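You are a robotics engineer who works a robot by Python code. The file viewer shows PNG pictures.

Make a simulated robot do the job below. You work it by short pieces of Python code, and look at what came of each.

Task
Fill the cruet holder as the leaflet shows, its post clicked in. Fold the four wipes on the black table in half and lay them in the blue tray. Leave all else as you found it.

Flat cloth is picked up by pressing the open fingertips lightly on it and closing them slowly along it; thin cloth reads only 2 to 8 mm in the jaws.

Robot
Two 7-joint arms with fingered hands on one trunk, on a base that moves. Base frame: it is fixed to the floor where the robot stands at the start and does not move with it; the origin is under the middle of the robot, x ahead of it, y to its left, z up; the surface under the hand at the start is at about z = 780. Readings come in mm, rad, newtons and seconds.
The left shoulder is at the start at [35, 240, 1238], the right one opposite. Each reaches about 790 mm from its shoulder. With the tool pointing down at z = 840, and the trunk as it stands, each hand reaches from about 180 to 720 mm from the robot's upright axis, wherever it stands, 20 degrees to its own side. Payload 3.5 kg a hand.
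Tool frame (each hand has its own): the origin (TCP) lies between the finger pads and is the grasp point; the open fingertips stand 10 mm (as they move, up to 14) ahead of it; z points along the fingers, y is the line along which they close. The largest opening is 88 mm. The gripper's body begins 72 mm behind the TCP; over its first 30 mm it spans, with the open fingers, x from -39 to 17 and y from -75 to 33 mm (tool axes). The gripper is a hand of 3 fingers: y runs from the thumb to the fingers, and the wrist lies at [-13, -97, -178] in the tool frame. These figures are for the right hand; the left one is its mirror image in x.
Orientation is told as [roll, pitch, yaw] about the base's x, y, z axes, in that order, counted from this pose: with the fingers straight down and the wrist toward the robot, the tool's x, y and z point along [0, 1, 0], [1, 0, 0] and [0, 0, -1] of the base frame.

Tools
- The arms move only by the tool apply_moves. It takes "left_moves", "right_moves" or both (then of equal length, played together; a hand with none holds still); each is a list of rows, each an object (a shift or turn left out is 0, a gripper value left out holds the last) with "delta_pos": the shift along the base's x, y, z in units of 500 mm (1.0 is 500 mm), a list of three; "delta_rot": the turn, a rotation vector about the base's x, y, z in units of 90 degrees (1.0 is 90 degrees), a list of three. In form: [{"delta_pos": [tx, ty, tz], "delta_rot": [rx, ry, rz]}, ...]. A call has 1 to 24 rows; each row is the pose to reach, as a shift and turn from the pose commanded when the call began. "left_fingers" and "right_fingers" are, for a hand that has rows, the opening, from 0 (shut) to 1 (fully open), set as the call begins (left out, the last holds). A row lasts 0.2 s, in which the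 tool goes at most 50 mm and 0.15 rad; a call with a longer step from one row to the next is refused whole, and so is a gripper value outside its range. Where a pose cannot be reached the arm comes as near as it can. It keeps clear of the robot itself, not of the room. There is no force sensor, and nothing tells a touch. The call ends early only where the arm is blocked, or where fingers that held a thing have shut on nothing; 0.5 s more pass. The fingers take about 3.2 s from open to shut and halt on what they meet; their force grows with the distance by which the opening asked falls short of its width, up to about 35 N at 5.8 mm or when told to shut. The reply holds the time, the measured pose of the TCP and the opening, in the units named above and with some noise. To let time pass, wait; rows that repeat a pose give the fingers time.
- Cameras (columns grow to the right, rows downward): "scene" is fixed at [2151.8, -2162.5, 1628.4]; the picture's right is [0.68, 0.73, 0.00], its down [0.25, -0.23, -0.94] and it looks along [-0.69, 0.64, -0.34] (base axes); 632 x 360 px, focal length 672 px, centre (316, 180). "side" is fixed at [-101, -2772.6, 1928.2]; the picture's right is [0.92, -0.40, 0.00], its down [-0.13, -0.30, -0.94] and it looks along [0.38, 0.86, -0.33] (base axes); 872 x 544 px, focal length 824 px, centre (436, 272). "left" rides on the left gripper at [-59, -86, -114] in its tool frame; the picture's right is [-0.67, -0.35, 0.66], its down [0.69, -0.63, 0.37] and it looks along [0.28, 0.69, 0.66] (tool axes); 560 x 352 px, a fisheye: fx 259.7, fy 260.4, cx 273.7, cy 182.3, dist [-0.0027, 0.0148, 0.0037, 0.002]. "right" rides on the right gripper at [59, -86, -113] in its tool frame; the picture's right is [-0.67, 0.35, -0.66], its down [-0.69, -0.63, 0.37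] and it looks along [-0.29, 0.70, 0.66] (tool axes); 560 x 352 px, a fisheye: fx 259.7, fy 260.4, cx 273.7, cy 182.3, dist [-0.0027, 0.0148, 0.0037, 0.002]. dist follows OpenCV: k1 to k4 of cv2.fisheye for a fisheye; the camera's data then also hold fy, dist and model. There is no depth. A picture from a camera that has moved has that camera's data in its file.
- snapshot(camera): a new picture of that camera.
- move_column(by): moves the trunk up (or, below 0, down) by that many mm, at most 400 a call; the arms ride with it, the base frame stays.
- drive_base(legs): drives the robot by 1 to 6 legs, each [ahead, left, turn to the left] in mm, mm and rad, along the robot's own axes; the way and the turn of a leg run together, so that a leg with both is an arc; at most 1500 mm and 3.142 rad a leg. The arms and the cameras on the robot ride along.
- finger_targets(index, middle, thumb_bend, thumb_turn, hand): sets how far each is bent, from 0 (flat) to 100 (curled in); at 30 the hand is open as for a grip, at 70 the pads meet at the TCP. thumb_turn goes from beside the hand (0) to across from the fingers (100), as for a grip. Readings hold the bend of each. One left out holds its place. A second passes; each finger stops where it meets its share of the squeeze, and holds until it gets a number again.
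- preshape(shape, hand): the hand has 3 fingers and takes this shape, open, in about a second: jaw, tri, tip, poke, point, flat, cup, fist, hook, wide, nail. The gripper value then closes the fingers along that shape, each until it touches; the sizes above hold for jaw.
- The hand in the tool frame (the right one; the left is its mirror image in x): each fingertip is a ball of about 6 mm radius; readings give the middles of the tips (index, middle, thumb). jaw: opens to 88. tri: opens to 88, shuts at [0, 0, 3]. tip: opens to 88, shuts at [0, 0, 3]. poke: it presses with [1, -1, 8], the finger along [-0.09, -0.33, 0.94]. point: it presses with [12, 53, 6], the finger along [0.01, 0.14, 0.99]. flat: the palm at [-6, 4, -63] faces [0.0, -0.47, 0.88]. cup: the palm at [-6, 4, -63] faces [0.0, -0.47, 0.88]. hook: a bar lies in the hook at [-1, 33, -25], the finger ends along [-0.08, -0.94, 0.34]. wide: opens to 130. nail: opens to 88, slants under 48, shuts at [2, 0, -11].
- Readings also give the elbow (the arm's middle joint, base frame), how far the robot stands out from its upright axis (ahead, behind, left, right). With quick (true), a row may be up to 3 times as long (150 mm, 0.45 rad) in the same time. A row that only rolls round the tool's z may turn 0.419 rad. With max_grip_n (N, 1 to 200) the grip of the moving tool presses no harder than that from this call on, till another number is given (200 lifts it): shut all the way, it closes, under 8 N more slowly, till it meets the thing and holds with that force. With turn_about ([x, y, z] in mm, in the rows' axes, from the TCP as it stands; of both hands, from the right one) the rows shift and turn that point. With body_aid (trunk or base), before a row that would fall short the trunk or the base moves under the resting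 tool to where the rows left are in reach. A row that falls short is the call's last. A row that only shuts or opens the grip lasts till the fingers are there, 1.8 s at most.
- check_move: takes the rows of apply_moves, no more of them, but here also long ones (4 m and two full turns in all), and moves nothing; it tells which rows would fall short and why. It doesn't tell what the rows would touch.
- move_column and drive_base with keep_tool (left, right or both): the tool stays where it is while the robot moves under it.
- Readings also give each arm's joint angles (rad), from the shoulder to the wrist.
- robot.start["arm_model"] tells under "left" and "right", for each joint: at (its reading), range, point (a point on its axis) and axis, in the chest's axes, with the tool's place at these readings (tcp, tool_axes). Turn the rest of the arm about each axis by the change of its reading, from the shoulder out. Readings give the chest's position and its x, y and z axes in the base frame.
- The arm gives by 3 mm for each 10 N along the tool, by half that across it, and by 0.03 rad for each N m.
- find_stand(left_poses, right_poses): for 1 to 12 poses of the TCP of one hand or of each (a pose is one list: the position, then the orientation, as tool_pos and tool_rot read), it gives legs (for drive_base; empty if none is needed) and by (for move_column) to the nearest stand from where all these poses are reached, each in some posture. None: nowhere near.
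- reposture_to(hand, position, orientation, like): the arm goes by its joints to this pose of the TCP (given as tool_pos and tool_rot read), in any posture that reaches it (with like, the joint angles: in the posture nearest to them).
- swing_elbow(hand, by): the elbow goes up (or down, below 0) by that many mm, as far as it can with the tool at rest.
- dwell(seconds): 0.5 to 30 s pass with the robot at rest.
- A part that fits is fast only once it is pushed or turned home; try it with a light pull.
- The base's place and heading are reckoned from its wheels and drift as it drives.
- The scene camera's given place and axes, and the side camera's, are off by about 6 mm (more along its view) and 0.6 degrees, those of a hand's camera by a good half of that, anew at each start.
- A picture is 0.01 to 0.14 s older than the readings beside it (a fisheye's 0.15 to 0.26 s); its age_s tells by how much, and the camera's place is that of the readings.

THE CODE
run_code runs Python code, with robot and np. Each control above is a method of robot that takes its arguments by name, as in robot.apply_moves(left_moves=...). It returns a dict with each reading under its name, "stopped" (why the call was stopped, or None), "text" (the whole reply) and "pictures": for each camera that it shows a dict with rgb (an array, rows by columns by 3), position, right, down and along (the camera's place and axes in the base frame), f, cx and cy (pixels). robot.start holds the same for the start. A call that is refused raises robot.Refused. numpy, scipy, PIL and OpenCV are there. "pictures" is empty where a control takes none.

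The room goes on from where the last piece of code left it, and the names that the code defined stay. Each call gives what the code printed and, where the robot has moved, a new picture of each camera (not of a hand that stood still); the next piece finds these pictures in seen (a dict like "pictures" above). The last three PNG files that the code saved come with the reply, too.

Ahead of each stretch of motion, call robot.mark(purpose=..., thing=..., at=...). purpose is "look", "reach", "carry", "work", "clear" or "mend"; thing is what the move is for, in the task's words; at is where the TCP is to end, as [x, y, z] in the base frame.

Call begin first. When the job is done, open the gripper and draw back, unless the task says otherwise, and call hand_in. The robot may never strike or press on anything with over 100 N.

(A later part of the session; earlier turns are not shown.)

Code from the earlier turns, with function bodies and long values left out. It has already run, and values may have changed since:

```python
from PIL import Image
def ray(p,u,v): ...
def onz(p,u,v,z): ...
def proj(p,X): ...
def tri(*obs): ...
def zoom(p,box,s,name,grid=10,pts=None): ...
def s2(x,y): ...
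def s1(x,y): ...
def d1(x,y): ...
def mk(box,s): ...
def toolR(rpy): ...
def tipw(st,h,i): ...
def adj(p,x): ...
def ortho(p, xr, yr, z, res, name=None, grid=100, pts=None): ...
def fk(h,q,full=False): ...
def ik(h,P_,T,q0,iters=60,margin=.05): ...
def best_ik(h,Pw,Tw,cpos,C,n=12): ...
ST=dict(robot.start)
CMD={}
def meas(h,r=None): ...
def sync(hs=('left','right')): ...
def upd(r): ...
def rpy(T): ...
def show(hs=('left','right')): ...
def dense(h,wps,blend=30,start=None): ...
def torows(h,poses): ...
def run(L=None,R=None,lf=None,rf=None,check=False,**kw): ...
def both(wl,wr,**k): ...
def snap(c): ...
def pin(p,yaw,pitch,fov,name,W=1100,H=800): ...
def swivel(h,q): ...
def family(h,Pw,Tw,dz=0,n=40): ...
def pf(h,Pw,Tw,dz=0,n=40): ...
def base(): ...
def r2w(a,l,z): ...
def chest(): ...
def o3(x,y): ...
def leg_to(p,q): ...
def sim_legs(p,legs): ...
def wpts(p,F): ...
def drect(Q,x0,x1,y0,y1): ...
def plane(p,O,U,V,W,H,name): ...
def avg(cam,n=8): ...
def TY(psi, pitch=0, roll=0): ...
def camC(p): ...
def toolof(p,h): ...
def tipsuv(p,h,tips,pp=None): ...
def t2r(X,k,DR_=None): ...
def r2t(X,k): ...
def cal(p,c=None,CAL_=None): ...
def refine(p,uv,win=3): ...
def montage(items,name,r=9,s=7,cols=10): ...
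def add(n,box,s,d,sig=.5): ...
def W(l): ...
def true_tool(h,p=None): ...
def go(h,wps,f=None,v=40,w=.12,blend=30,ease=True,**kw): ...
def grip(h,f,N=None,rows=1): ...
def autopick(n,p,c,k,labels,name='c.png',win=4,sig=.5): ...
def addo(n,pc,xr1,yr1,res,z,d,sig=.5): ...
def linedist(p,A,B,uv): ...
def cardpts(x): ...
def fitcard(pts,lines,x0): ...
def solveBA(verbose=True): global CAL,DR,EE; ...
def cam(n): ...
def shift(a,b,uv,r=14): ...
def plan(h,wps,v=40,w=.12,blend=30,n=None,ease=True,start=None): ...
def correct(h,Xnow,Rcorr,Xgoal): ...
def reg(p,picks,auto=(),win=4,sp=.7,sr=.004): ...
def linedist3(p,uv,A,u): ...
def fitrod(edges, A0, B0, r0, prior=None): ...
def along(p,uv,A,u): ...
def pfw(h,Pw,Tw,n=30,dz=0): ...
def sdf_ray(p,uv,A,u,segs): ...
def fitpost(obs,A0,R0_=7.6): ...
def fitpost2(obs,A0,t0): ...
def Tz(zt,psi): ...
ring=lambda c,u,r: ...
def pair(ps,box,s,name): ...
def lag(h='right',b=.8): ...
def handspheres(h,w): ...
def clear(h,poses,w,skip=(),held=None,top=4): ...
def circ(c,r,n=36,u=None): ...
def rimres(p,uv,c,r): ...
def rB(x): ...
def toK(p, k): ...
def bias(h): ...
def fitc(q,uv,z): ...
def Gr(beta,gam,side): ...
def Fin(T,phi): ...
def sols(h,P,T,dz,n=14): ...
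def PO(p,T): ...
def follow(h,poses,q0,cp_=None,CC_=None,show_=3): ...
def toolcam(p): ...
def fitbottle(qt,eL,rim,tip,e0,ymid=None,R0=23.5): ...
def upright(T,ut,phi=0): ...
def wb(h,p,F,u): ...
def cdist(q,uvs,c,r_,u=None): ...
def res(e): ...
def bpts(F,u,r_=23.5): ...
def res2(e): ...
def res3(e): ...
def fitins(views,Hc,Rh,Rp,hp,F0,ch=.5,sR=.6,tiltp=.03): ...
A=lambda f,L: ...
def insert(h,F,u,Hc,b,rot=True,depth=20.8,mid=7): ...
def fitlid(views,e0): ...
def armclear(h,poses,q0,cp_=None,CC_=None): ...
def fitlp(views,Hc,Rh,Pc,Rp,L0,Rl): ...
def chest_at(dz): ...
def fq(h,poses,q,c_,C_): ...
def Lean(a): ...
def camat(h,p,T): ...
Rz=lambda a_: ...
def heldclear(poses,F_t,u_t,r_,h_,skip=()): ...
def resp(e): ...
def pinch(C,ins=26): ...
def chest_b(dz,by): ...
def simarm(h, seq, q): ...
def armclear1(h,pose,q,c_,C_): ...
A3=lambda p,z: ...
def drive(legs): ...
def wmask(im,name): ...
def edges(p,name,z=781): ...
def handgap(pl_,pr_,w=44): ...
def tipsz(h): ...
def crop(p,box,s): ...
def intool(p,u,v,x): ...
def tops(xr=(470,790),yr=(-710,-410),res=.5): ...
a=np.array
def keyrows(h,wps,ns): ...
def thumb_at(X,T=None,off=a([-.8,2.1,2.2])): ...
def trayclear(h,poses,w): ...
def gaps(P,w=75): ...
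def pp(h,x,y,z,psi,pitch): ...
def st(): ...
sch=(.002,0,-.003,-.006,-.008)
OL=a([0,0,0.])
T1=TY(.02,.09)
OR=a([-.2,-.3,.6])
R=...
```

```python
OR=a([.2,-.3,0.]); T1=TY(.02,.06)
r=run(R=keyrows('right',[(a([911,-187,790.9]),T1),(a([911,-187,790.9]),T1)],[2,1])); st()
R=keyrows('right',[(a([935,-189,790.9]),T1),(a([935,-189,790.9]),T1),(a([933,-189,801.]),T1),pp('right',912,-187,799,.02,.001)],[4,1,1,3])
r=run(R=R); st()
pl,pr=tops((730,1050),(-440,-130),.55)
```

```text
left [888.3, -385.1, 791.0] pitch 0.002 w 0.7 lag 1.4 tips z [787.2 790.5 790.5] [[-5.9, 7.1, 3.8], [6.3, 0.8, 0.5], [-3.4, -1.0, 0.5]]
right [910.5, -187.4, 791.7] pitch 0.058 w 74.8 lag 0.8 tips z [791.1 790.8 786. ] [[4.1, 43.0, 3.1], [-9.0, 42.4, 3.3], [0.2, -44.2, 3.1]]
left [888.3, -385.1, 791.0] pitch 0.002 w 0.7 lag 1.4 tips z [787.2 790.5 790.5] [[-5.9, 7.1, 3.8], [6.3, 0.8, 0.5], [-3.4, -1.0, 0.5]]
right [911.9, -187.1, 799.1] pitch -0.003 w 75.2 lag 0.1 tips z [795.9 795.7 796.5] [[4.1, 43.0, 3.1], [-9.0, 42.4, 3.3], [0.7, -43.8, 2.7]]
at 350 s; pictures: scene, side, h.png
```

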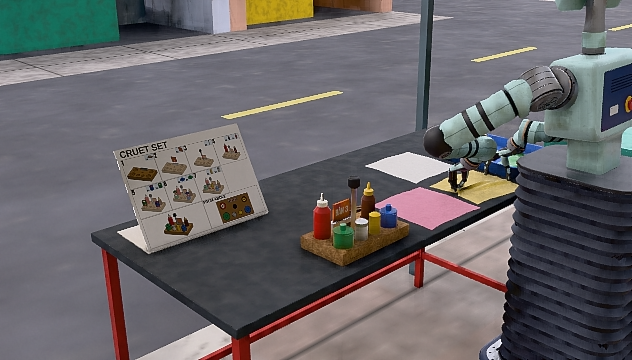

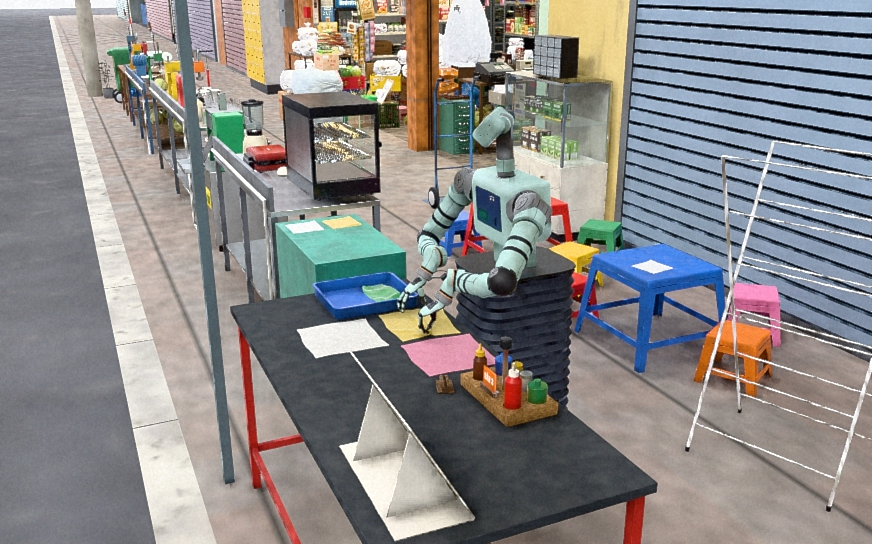

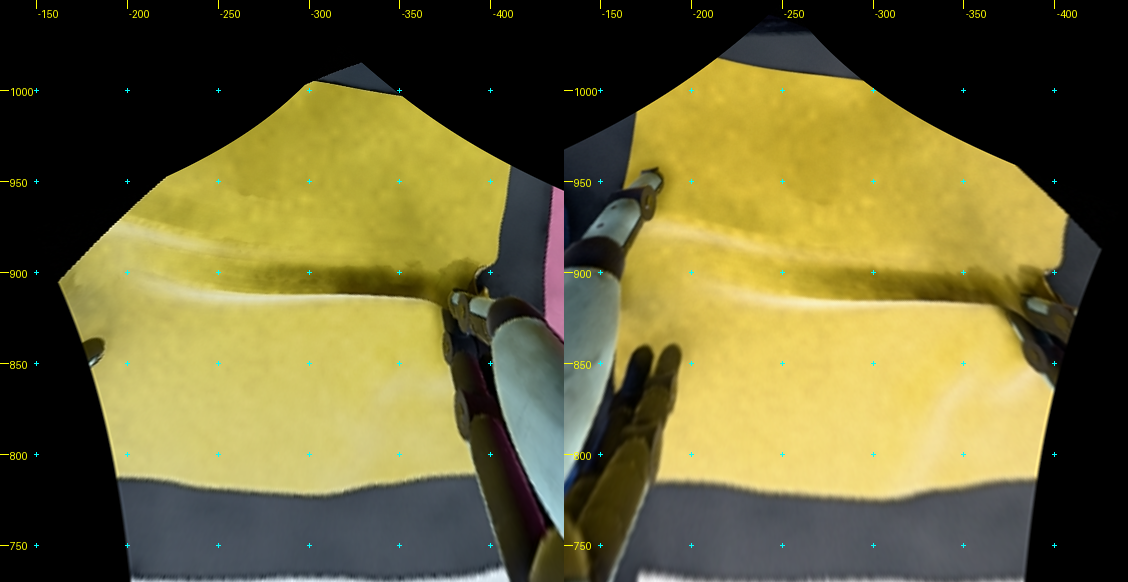

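```python
robot.mark(purpose='work',thing='yellow wipe',at=[905,-187,789])
r=run(R=[pp('right',906,-187,793,.02,.004),pp('right',905,-187,789.5,.02,.004),pp('right',905,-187,788.6,.02,.004)]); st()
sch=[.002,0,-.003,-.006]+[-.008]*10
r=run(R=[pp('right',905,-187,788.6,.02,p) for p in sch],rf=0.); st()
pl,pr=tops((730,1050),(-440,-130),.55)
```

```text
left [888.3, -385.1, 790.9] pitch 0.002 w 0.7 lag 1.3 tips z [787.1 790.4 790.4] [[-5.9, 7.1, 3.8], [6.3, 0.8, 0.5], [-3.4, -1.0, 0.5]]
right [904.9, -187.5, 789.8] pitch 0.003 w 74.8 lag 1.2 tips z [786.8 786.6 787. ] [[4.1, 43.0, 3.1], [-9.0, 42.4, 3.3], [0.7, -43.8, 2.7]]
STOPPED clock: 355.1
left_tool_pos: [887.7, -385.2, 791.3]
left_tool_rot: [-0.005, 0.002, 3.103]
left_width: 0.5
left_shape: jaw
left_bend: [68.0, 72.0, 71.0, 100.0]
left_fingertips: [[-5.9, 7.1, 3.8], [7.0, 0.3, 0.5], [-3.4, -1.0, 0.5]]
left_joint angles: [0.848, 0.787, -1.468, 2.07, 0.63, -1.58, 2.098]
left_elbow: [1024.0, -675.0, 1054.0]
right_tool_pos: [904.0, -186.7, 790.6]
right_tool_rot: [0.0, 0.007, -3.086]
right_width: 0.0
right_shape: jaw
right_bend: [68.0, 66.0, 70.0, 100.0]
right_fingertips: [[5.0, 7.6, 3.3], [-7.8, 11.6, 3.1], [-0.5, -1.6, 3.0]]
right_joint angles: [0.435, 0.581, -1.07, 2.082, 0.525, -1.784, 1.81]
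right_elbow: [1088.0, 105.0, 963.0]
right joints allow a turn about the tool's z of: [1.047, -1.396]
trunk travel left (down, up): [-283.0, 171.0]
robot x, y, heading: [1261.0, -264.1, -3.112]
stands out: [420.0, 250.0, 470.0, 440.0]
chest position: [1264.5, -263.9, 1207.4]
chest axes: [[-0.9962, -0.0317, -0.081], [0.0318, -0.9995, 0.0], [-0.081, -0.0026, 0.9967]]
stopped in row 14 (right hand): the held thing left the tool; the commanded pose is now the measured one
left [887.7, -385.2, 791.3] pitch -0.002 w 0.5 lag 1.7 tips z [787.5 790.8 790.8] [[-5.9, 7.1, 3.8], [7.0, 0.3, 0.5], [-3.4, -1.0, 0.5]]
right [904.0, -186.7, 790.6] pitch -0.007 w 0.0 lag 0.0 tips z [787.2 787.4 787.6] [[5.0, 7.6, 3.3], [-7.8, 11.6, 3.1], [-0.5, -1.6, 3.0]]
at 355 s; pictures: scene, right, side, h.png
```

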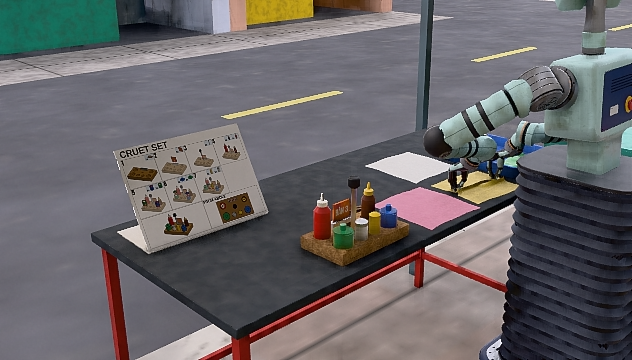

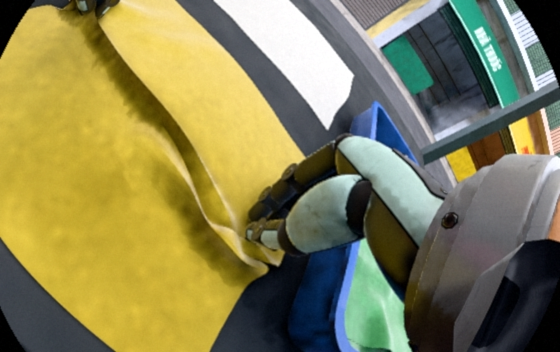

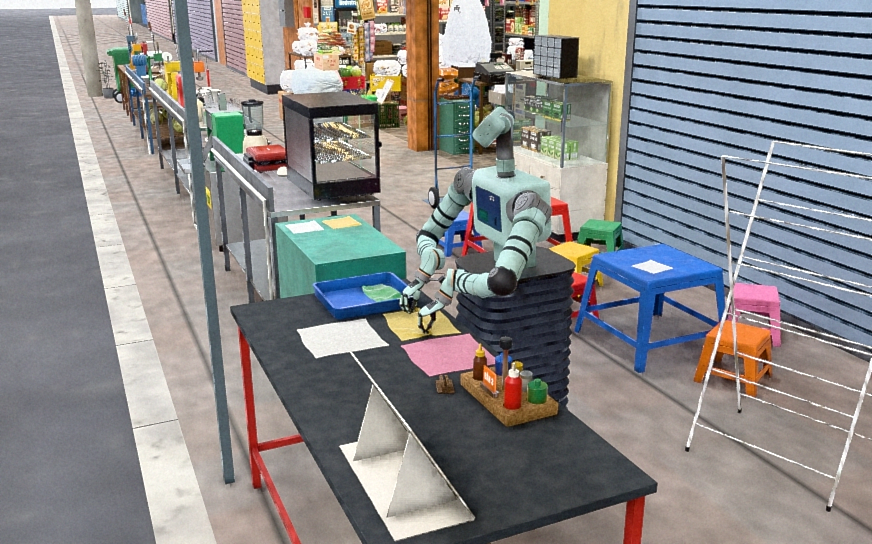

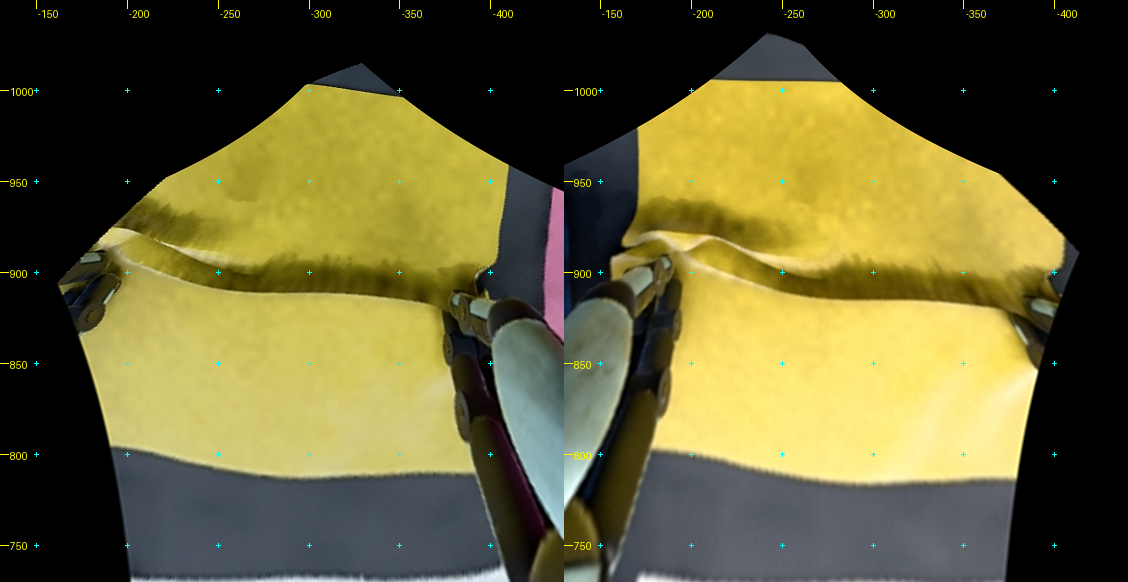

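```python
pl=avg('left',5); pr=avg('right',5)
def crop2(p,box,s,g=1.):
    im=p['rgb'][box[1]:box[3],box[0]:box[2]].astype(float)/255
    return np.array(Image.fromarray((im**g*255).astype(np.uint8)).resize(((box[2]-box[0])*s,(box[3]-box[1])*s),Image.LANCZOS))
Image.fromarray(np.concatenate([crop2(pl,(230,160,360,290),6),crop2(pr,(190,160,320,290),6)],1)).save('h.png')
Image.fromarray(np.concatenate([crop2(pl,(420,0,550,80),6),crop2(pr,(30,0,160,80),6)],1)).save('h2.png')
ps=avg('side',6); pc=avg('scene',6)
Image.fromarray(np.concatenate([crop2(ps,(380,280,470,350),8),crop2(pc,(435,145,525,215),8)],1)).save('h3.png')
```

```text
at 355 s; pictures: h.png, h2.png, h3.png
```

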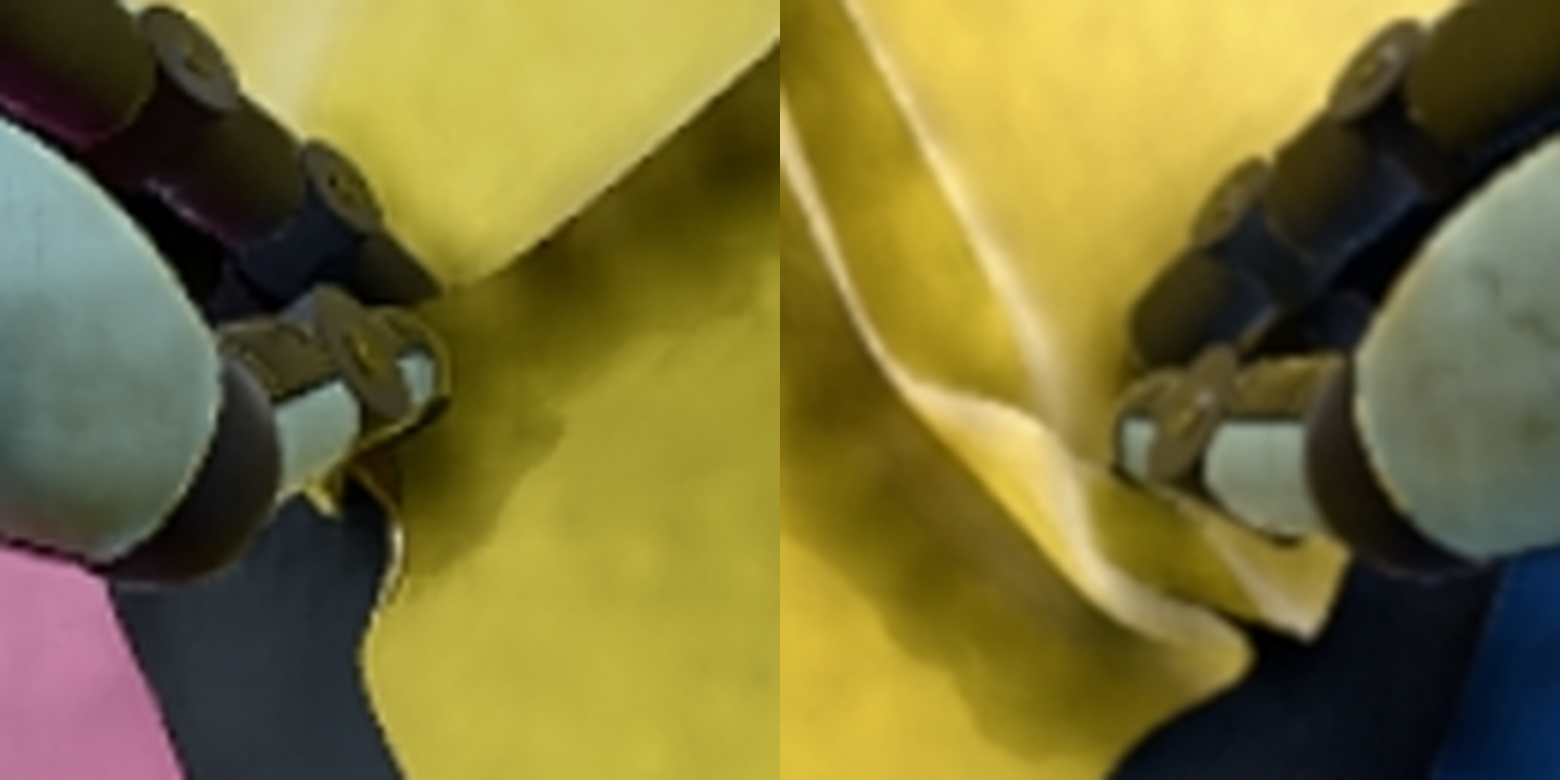

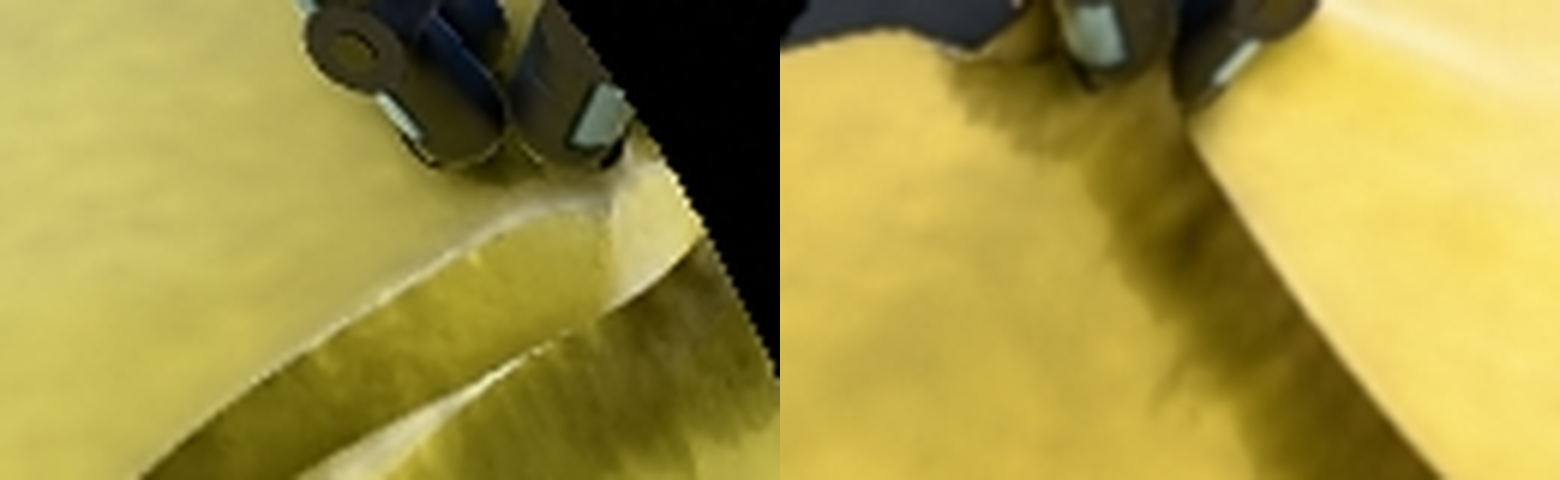

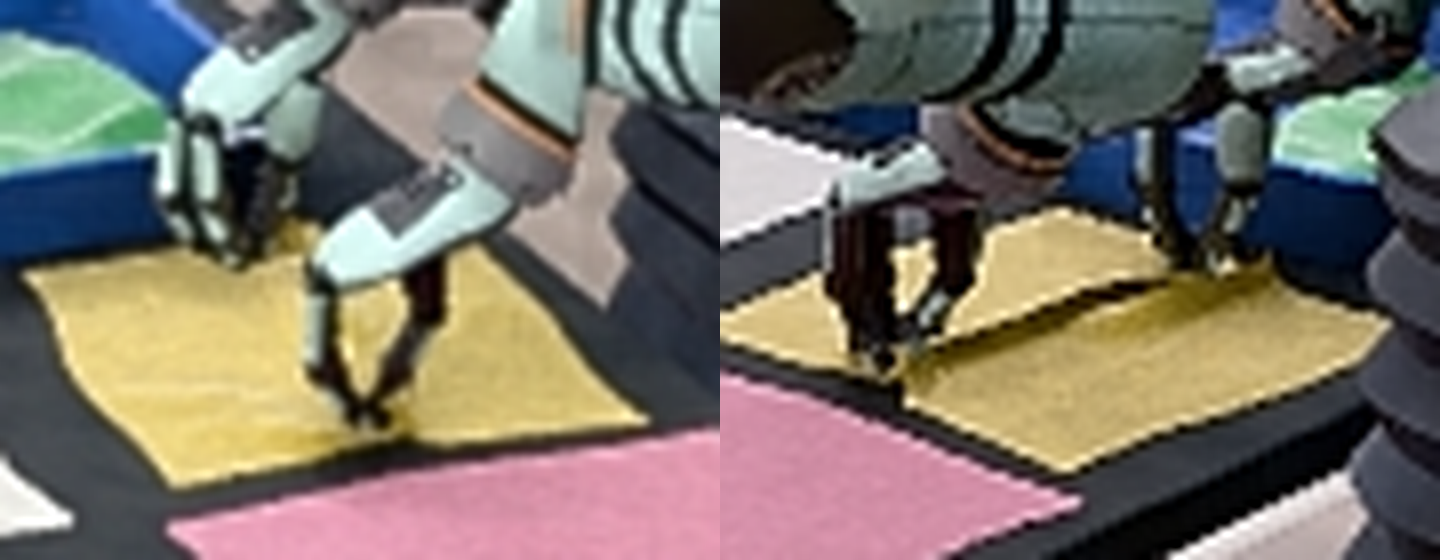

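```python
robot.mark(purpose='mend',thing='yellow wipe',at=[918,-187,792])
OR=a([0,0,0.]); T1=TY(.02,.07)
R=keyrows('right',[(a([903,-187,822.]),TY(.02,.02)),(a([914,-188,822.]),T1),(a([914,-188,822.]),T1),(a([914,-188,797.]),T1)],[2,3,6,4])
r=run(R=R,rf=.9); st(); OR=CMD['right'][0]-a(ST['right_tool_pos']); print(OR)
th_=tipsz('right')[2,2]; zc=CMD['right'][0][2]-(th_-785.3); print(zc)
pl,pr=tops((730,1050),(-440,-130),.55)
```

```text
left [888.0, -385.2, 791.3] pitch -0.002 w 0.5 lag 1.7 tips z [787.5 790.8 790.8] [[-5.9, 7.1, 3.8], [7.0, 0.3, 0.5], [-3.4, -1.0, 0.5]]
right [914.5, -187.8, 796.0] pitch 0.068 w 80.5 lag -1.0 tips z [795.1 795.8 790.8] [[4.5, 46.4, 4.1], [-8.8, 45.4, 3.3], [-0.3, -45.6, 2.1]]
[-0.5 -0.2  1. ]
791.4935575398159
at 359 s; pictures: scene, right, side, h.png
```

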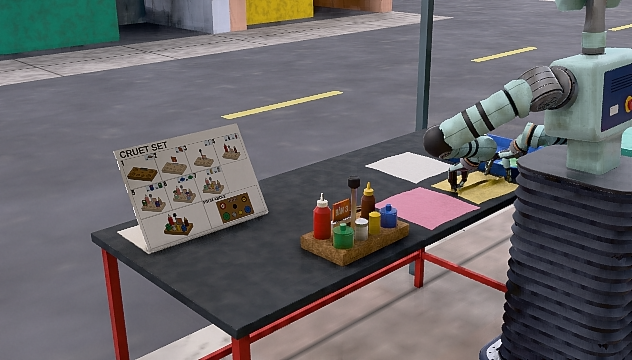

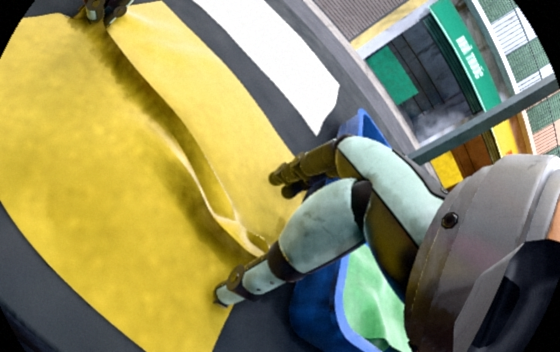

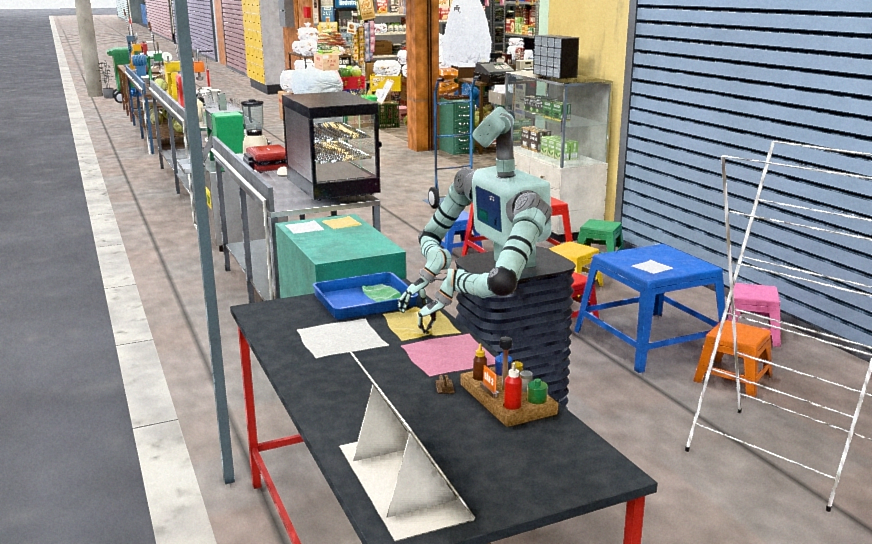

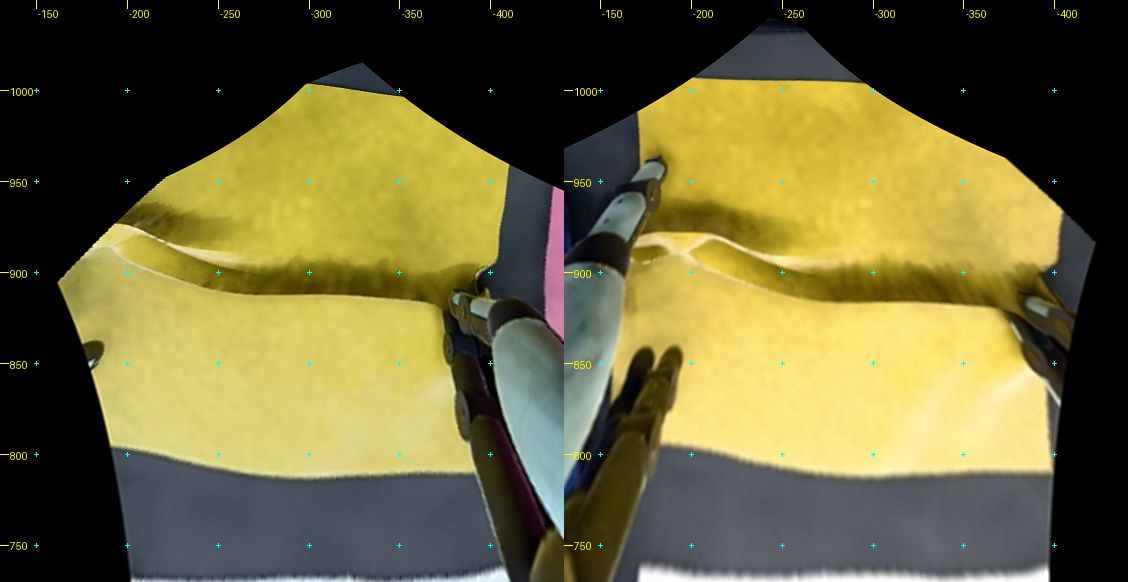

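```python
R=keyrows('right',[(a([914,-189,zc]),T1),(a([914.5,-189,zc]),T1),(a([939,-196,zc]),T1),(a([939,-196,zc]),T1),(a([938,-195,806.]),T1),(a([925,-190,816.]),TY(.02,.04))],[2,1,5,1,1,2])
print(gaps(dict(L=[CMD['left']]*len(R),R=R),80))
r=run(R=R); st()
pl,pr=tops((730,1050),(-440,-130),.55)
```

```text
[35, 35, 35, 35, 36, 38, 39, 41, 41, 42, 40, 39]
left [888.1, -385.2, 791.3] pitch -0.002 w 0.5 lag 1.7 tips z [787.5 790.8 790.8] [[-5.9, 7.1, 3.8], [7.0, 0.3, 0.5], [-3.4, -1.0, 0.5]]
right [925.5, -190.4, 815.9] pitch 0.042 w 80.7 lag 0.9 tips z [813.8 814.5 811.9] [[4.5, 46.4, 4.1], [-8.8, 45.4, 3.3], [-0.3, -45.6, 2.1]]
at 361 s; pictures: scene, right, side, h.png
```

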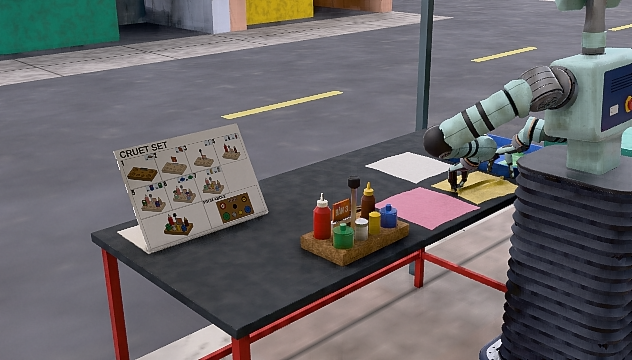

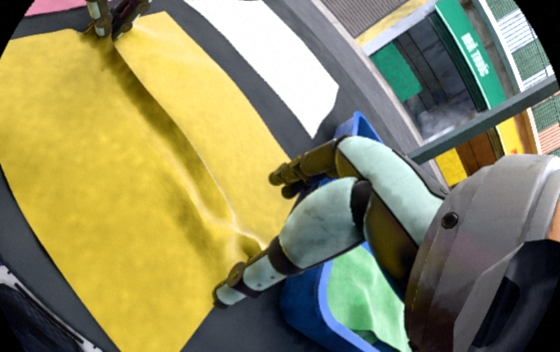

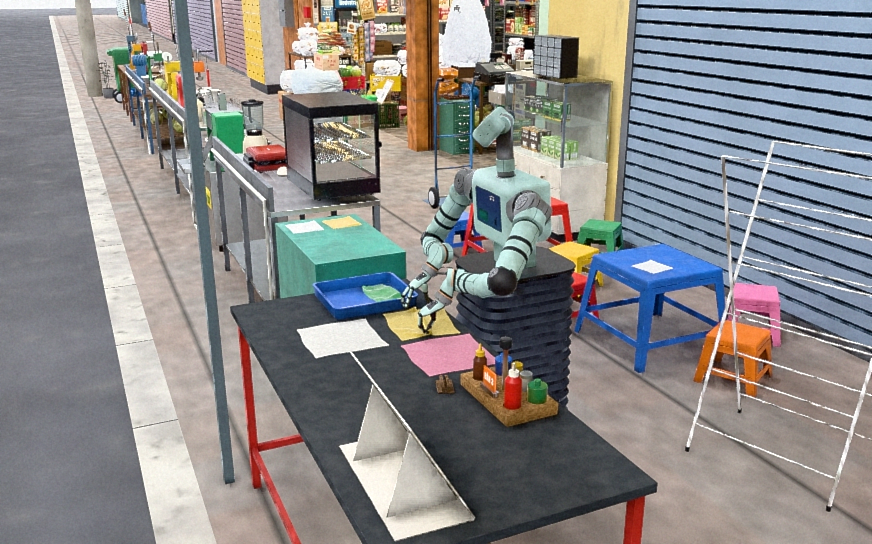

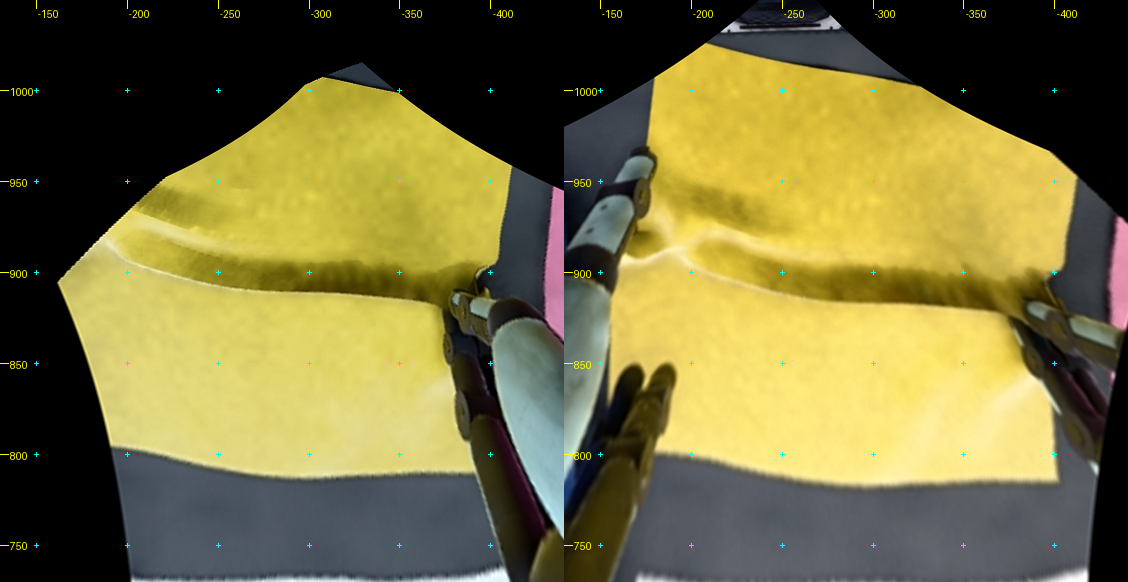

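```python
OR=a([-.5,0,.4])
R=keyrows('right',[pp('right',917,-191,812,-.08,.02),pp('right',916,-191,800,-.08,.018),pp('right',916,-191,792,-.08,.018),pp('right',916,-191,788.5,-.08,.018)],[3,2,1,1])
g=gaps(dict(L=[CMD['left']]*len(R),R=R),60); print(g)
if min(g)>22:
    robot.mark(purpose='reach',thing='yellow wipe',at=[916,-191,789])
    r=run(R=R,rf=.66); st()
    pl,pr=tops((730,1050),(-440,-130),.55)
```

```text
[33, 28, 23, 21, 20, 19, 19]
at 361 s; pictures: none, as the robot has not moved
```

```python
ps_=-.02
R=keyrows('right',[pp('right',917,-191,812,ps_,.02),pp('right',916,-191,800,ps_,.018),pp('right',916,-191,792,ps_,.018),pp('right',916,-191,788.5,ps_,.018)],[3,2,1,1])
g=gaps(dict(L=[CMD['left']]*len(R),R=R),60); print(g)
if min(g)>22:
    robot.mark(purpose='reach',thing='yellow wipe',at=[916,-191,789])
    r=run(R=R,rf=.66); st()
    pl,pr=tops((730,1050),(-440,-130),.55)
```

```text
[36, 32, 29, 28, 26, 26, 26]
left [888.2, -385.3, 791.3] pitch -0.0 w 0.5 lag 1.7 tips z [787.5 790.8 790.8] [[-5.9, 7.1, 3.8], [7.0, 0.3, 0.5], [-3.4, -1.0, 0.5]]
right [915.7, -191.7, 790.4] pitch 0.014 w 58.7 lag 1.9 tips z [786.6 788.  787.2] [[4.4, 34.6, 4.3], [-9.0, 34.9, 2.9], [-1.1, -35.5, 2.7]]
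at 363 s; pictures: scene, right, side, h.png
```

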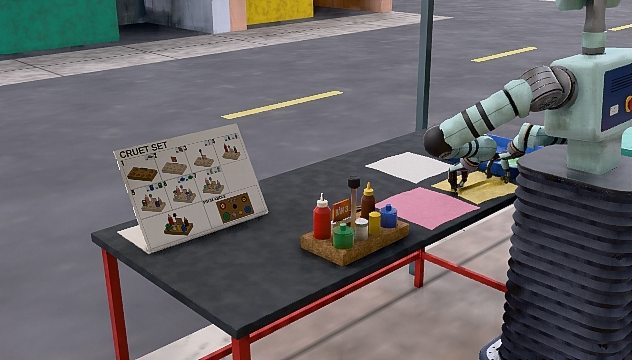

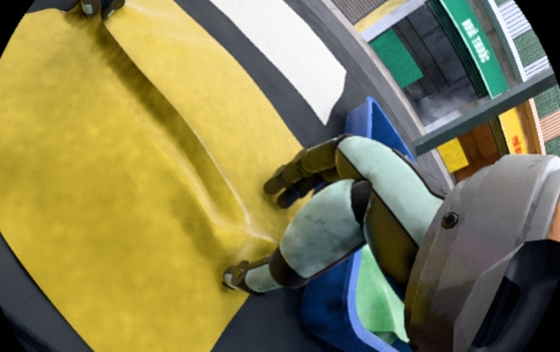

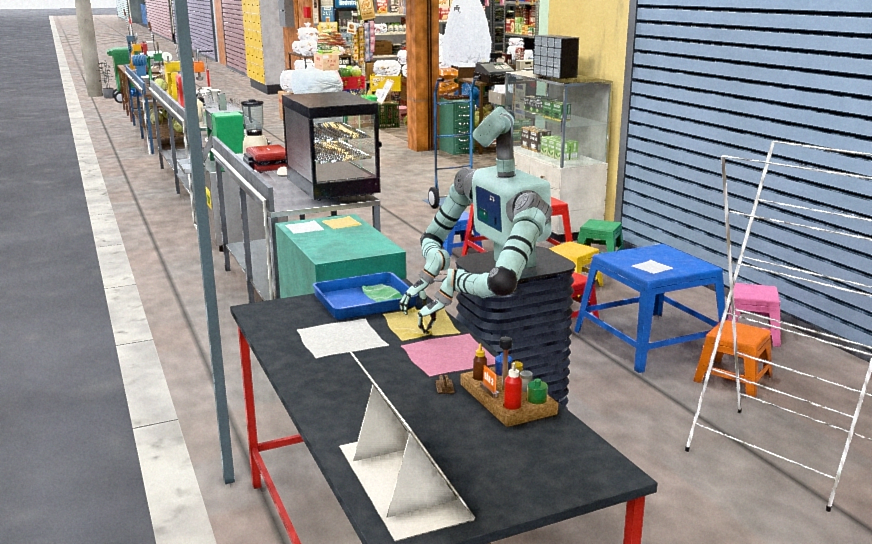

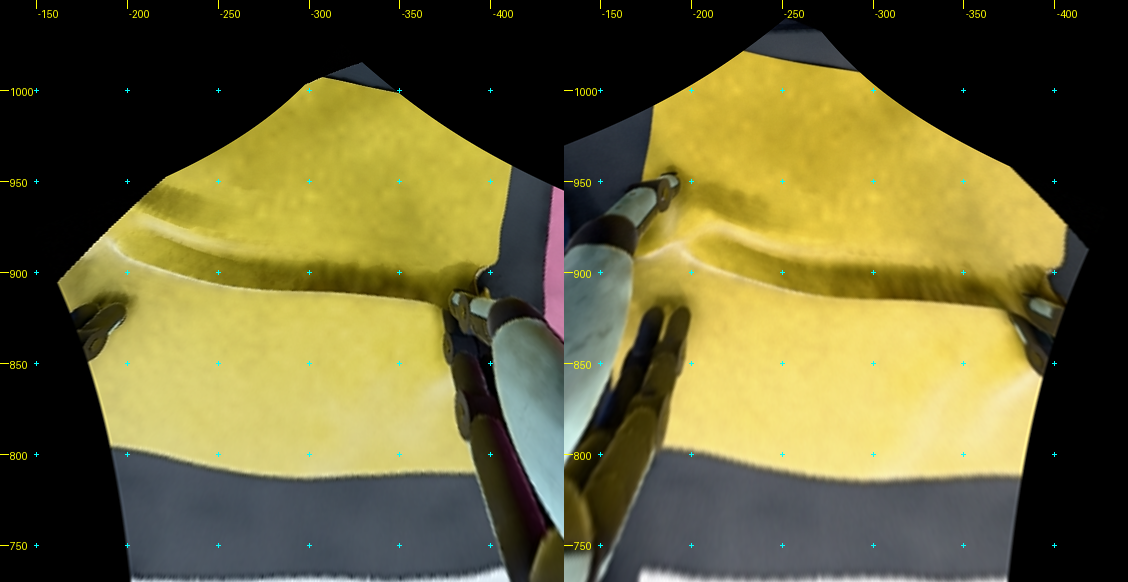

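```python
robot.mark(purpose='work',thing='yellow wipe',at=[916,-191,789])
r=run(R=[pp('right',916,-191,788.7,ps_,p) for p in [.024]*5+[.03]*7],rf=0.); st()
pl,pr=tops((730,1050),(-440,-130),.55)
Image.fromarray(np.concatenate([crop2(pl,(420,0,550,130),6),crop2(pr,(190,160,320,290),6)],1)).save('h2.png')
```

```text
left [888.3, -385.3, 791.4] pitch -0.0 w 0.5 lag 1.8 tips z [787.6 790.9 790.9] [[-5.9, 7.1, 3.8], [7.0, 0.3, 0.5], [-3.4, -1.0, 0.5]]
right [916.7, -191.9, 790.6] pitch 0.024 w 25.5 lag 1.9 tips z [788.  787.6 787.7] [[5.1, -0.8, 2.6], [-9.2, 18.5, 3.4], [0.9, -31.7, 2.1]]
at 366 s; pictures: scene, right, side, h.png, h2.png
```

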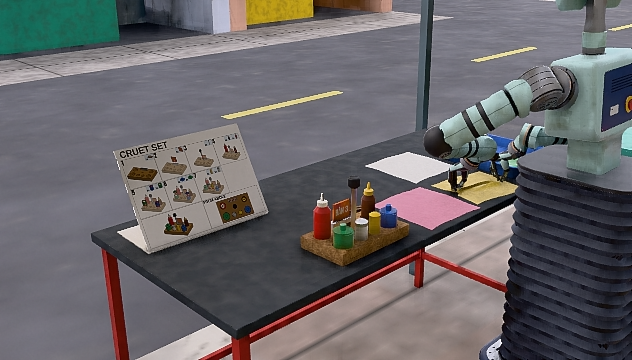

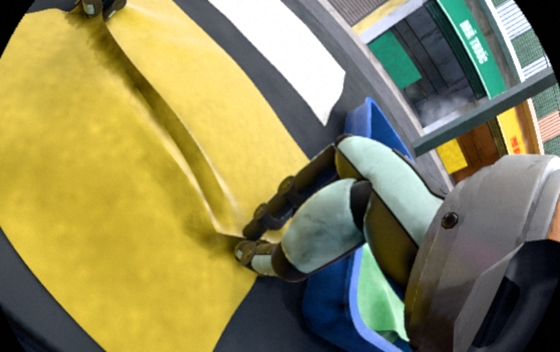

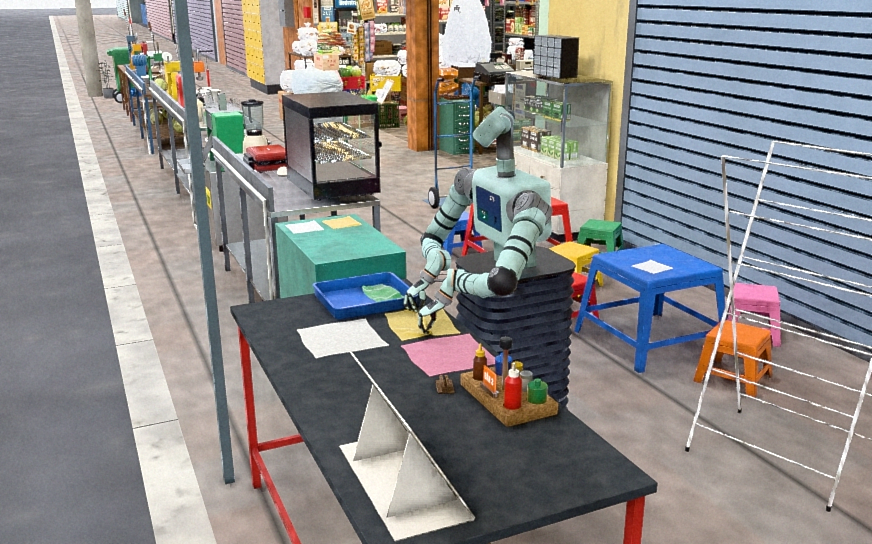

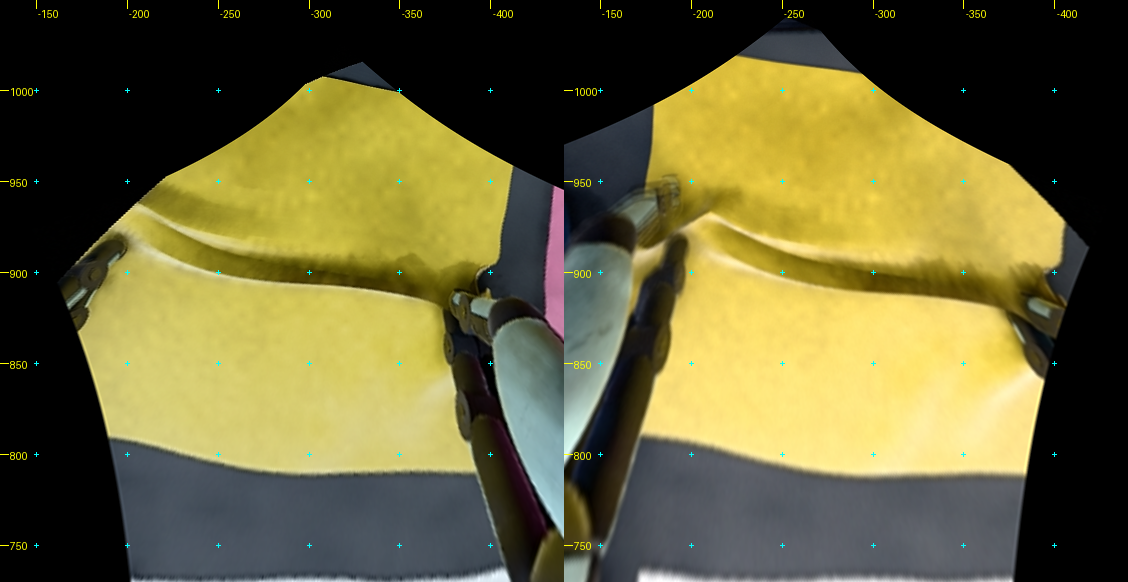

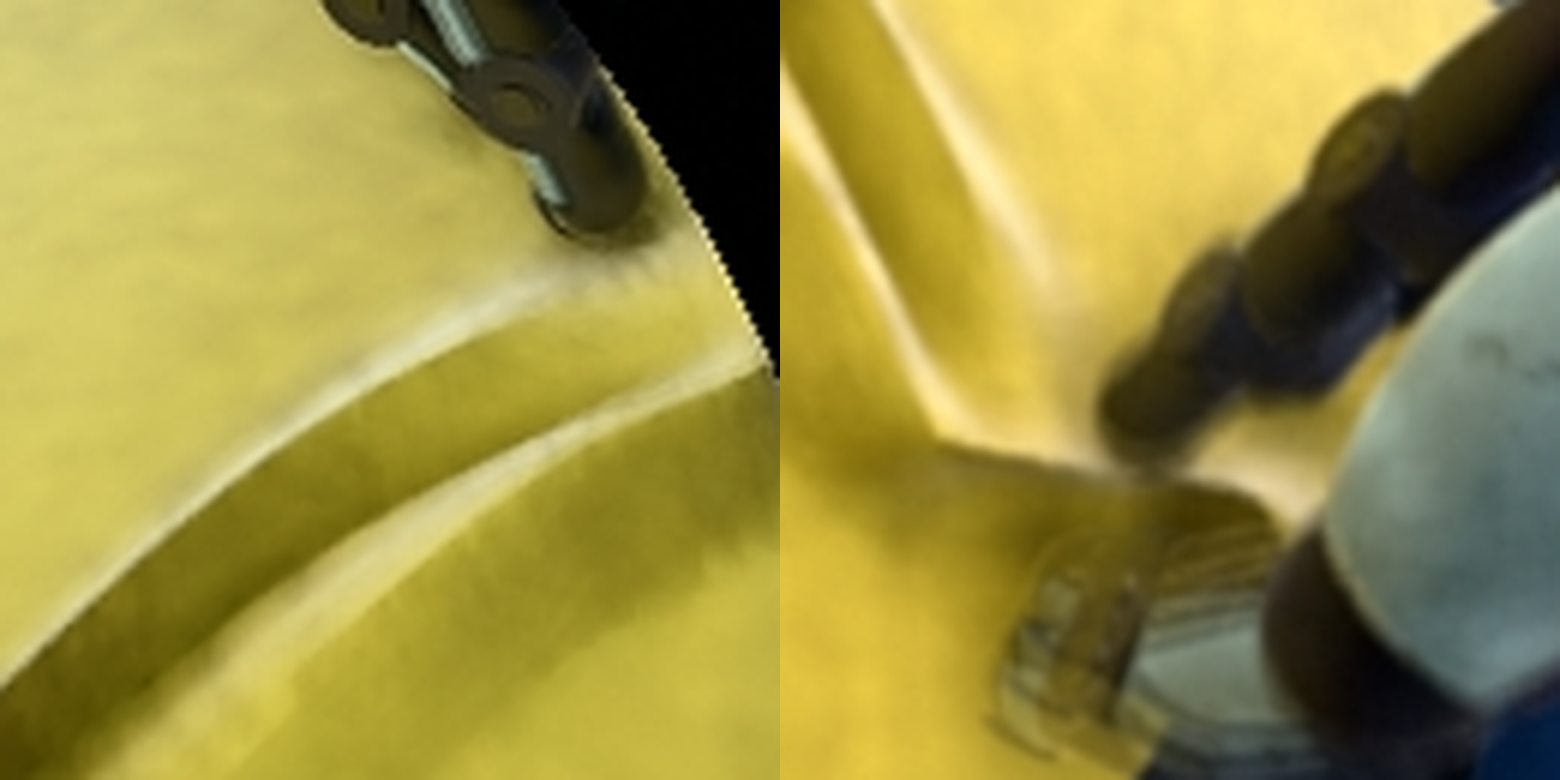

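```python
r=upd(robot.dwell(seconds=.5)); st()
pl,pr=tops((730,1050),(-440,-130),.55)
Image.fromarray(np.concatenate([crop2(pl,(420,0,550,130),6),crop2(pr,(190,160,320,290),6)],1)).save('h2.png')
```

```text
left [888.2, -385.3, 791.3] pitch -0.002 w 0.5 lag 1.7 tips z [787.5 790.8 790.8] [[-5.9, 7.1, 3.8], [7.0, 0.3, 0.5], [-3.4, -1.0, 0.5]]
right [915.9, -191.4, 789.1] pitch 0.03 w 0.0 lag 0.4 tips z [788.5 789.1 787.9] [[5.3, -4.5, 0.5], [-8.6, 0.6, 0.0], [-0.9, -11.0, 0.9]]
at 368 s; pictures: scene, right, side, h.png, h2.png
```

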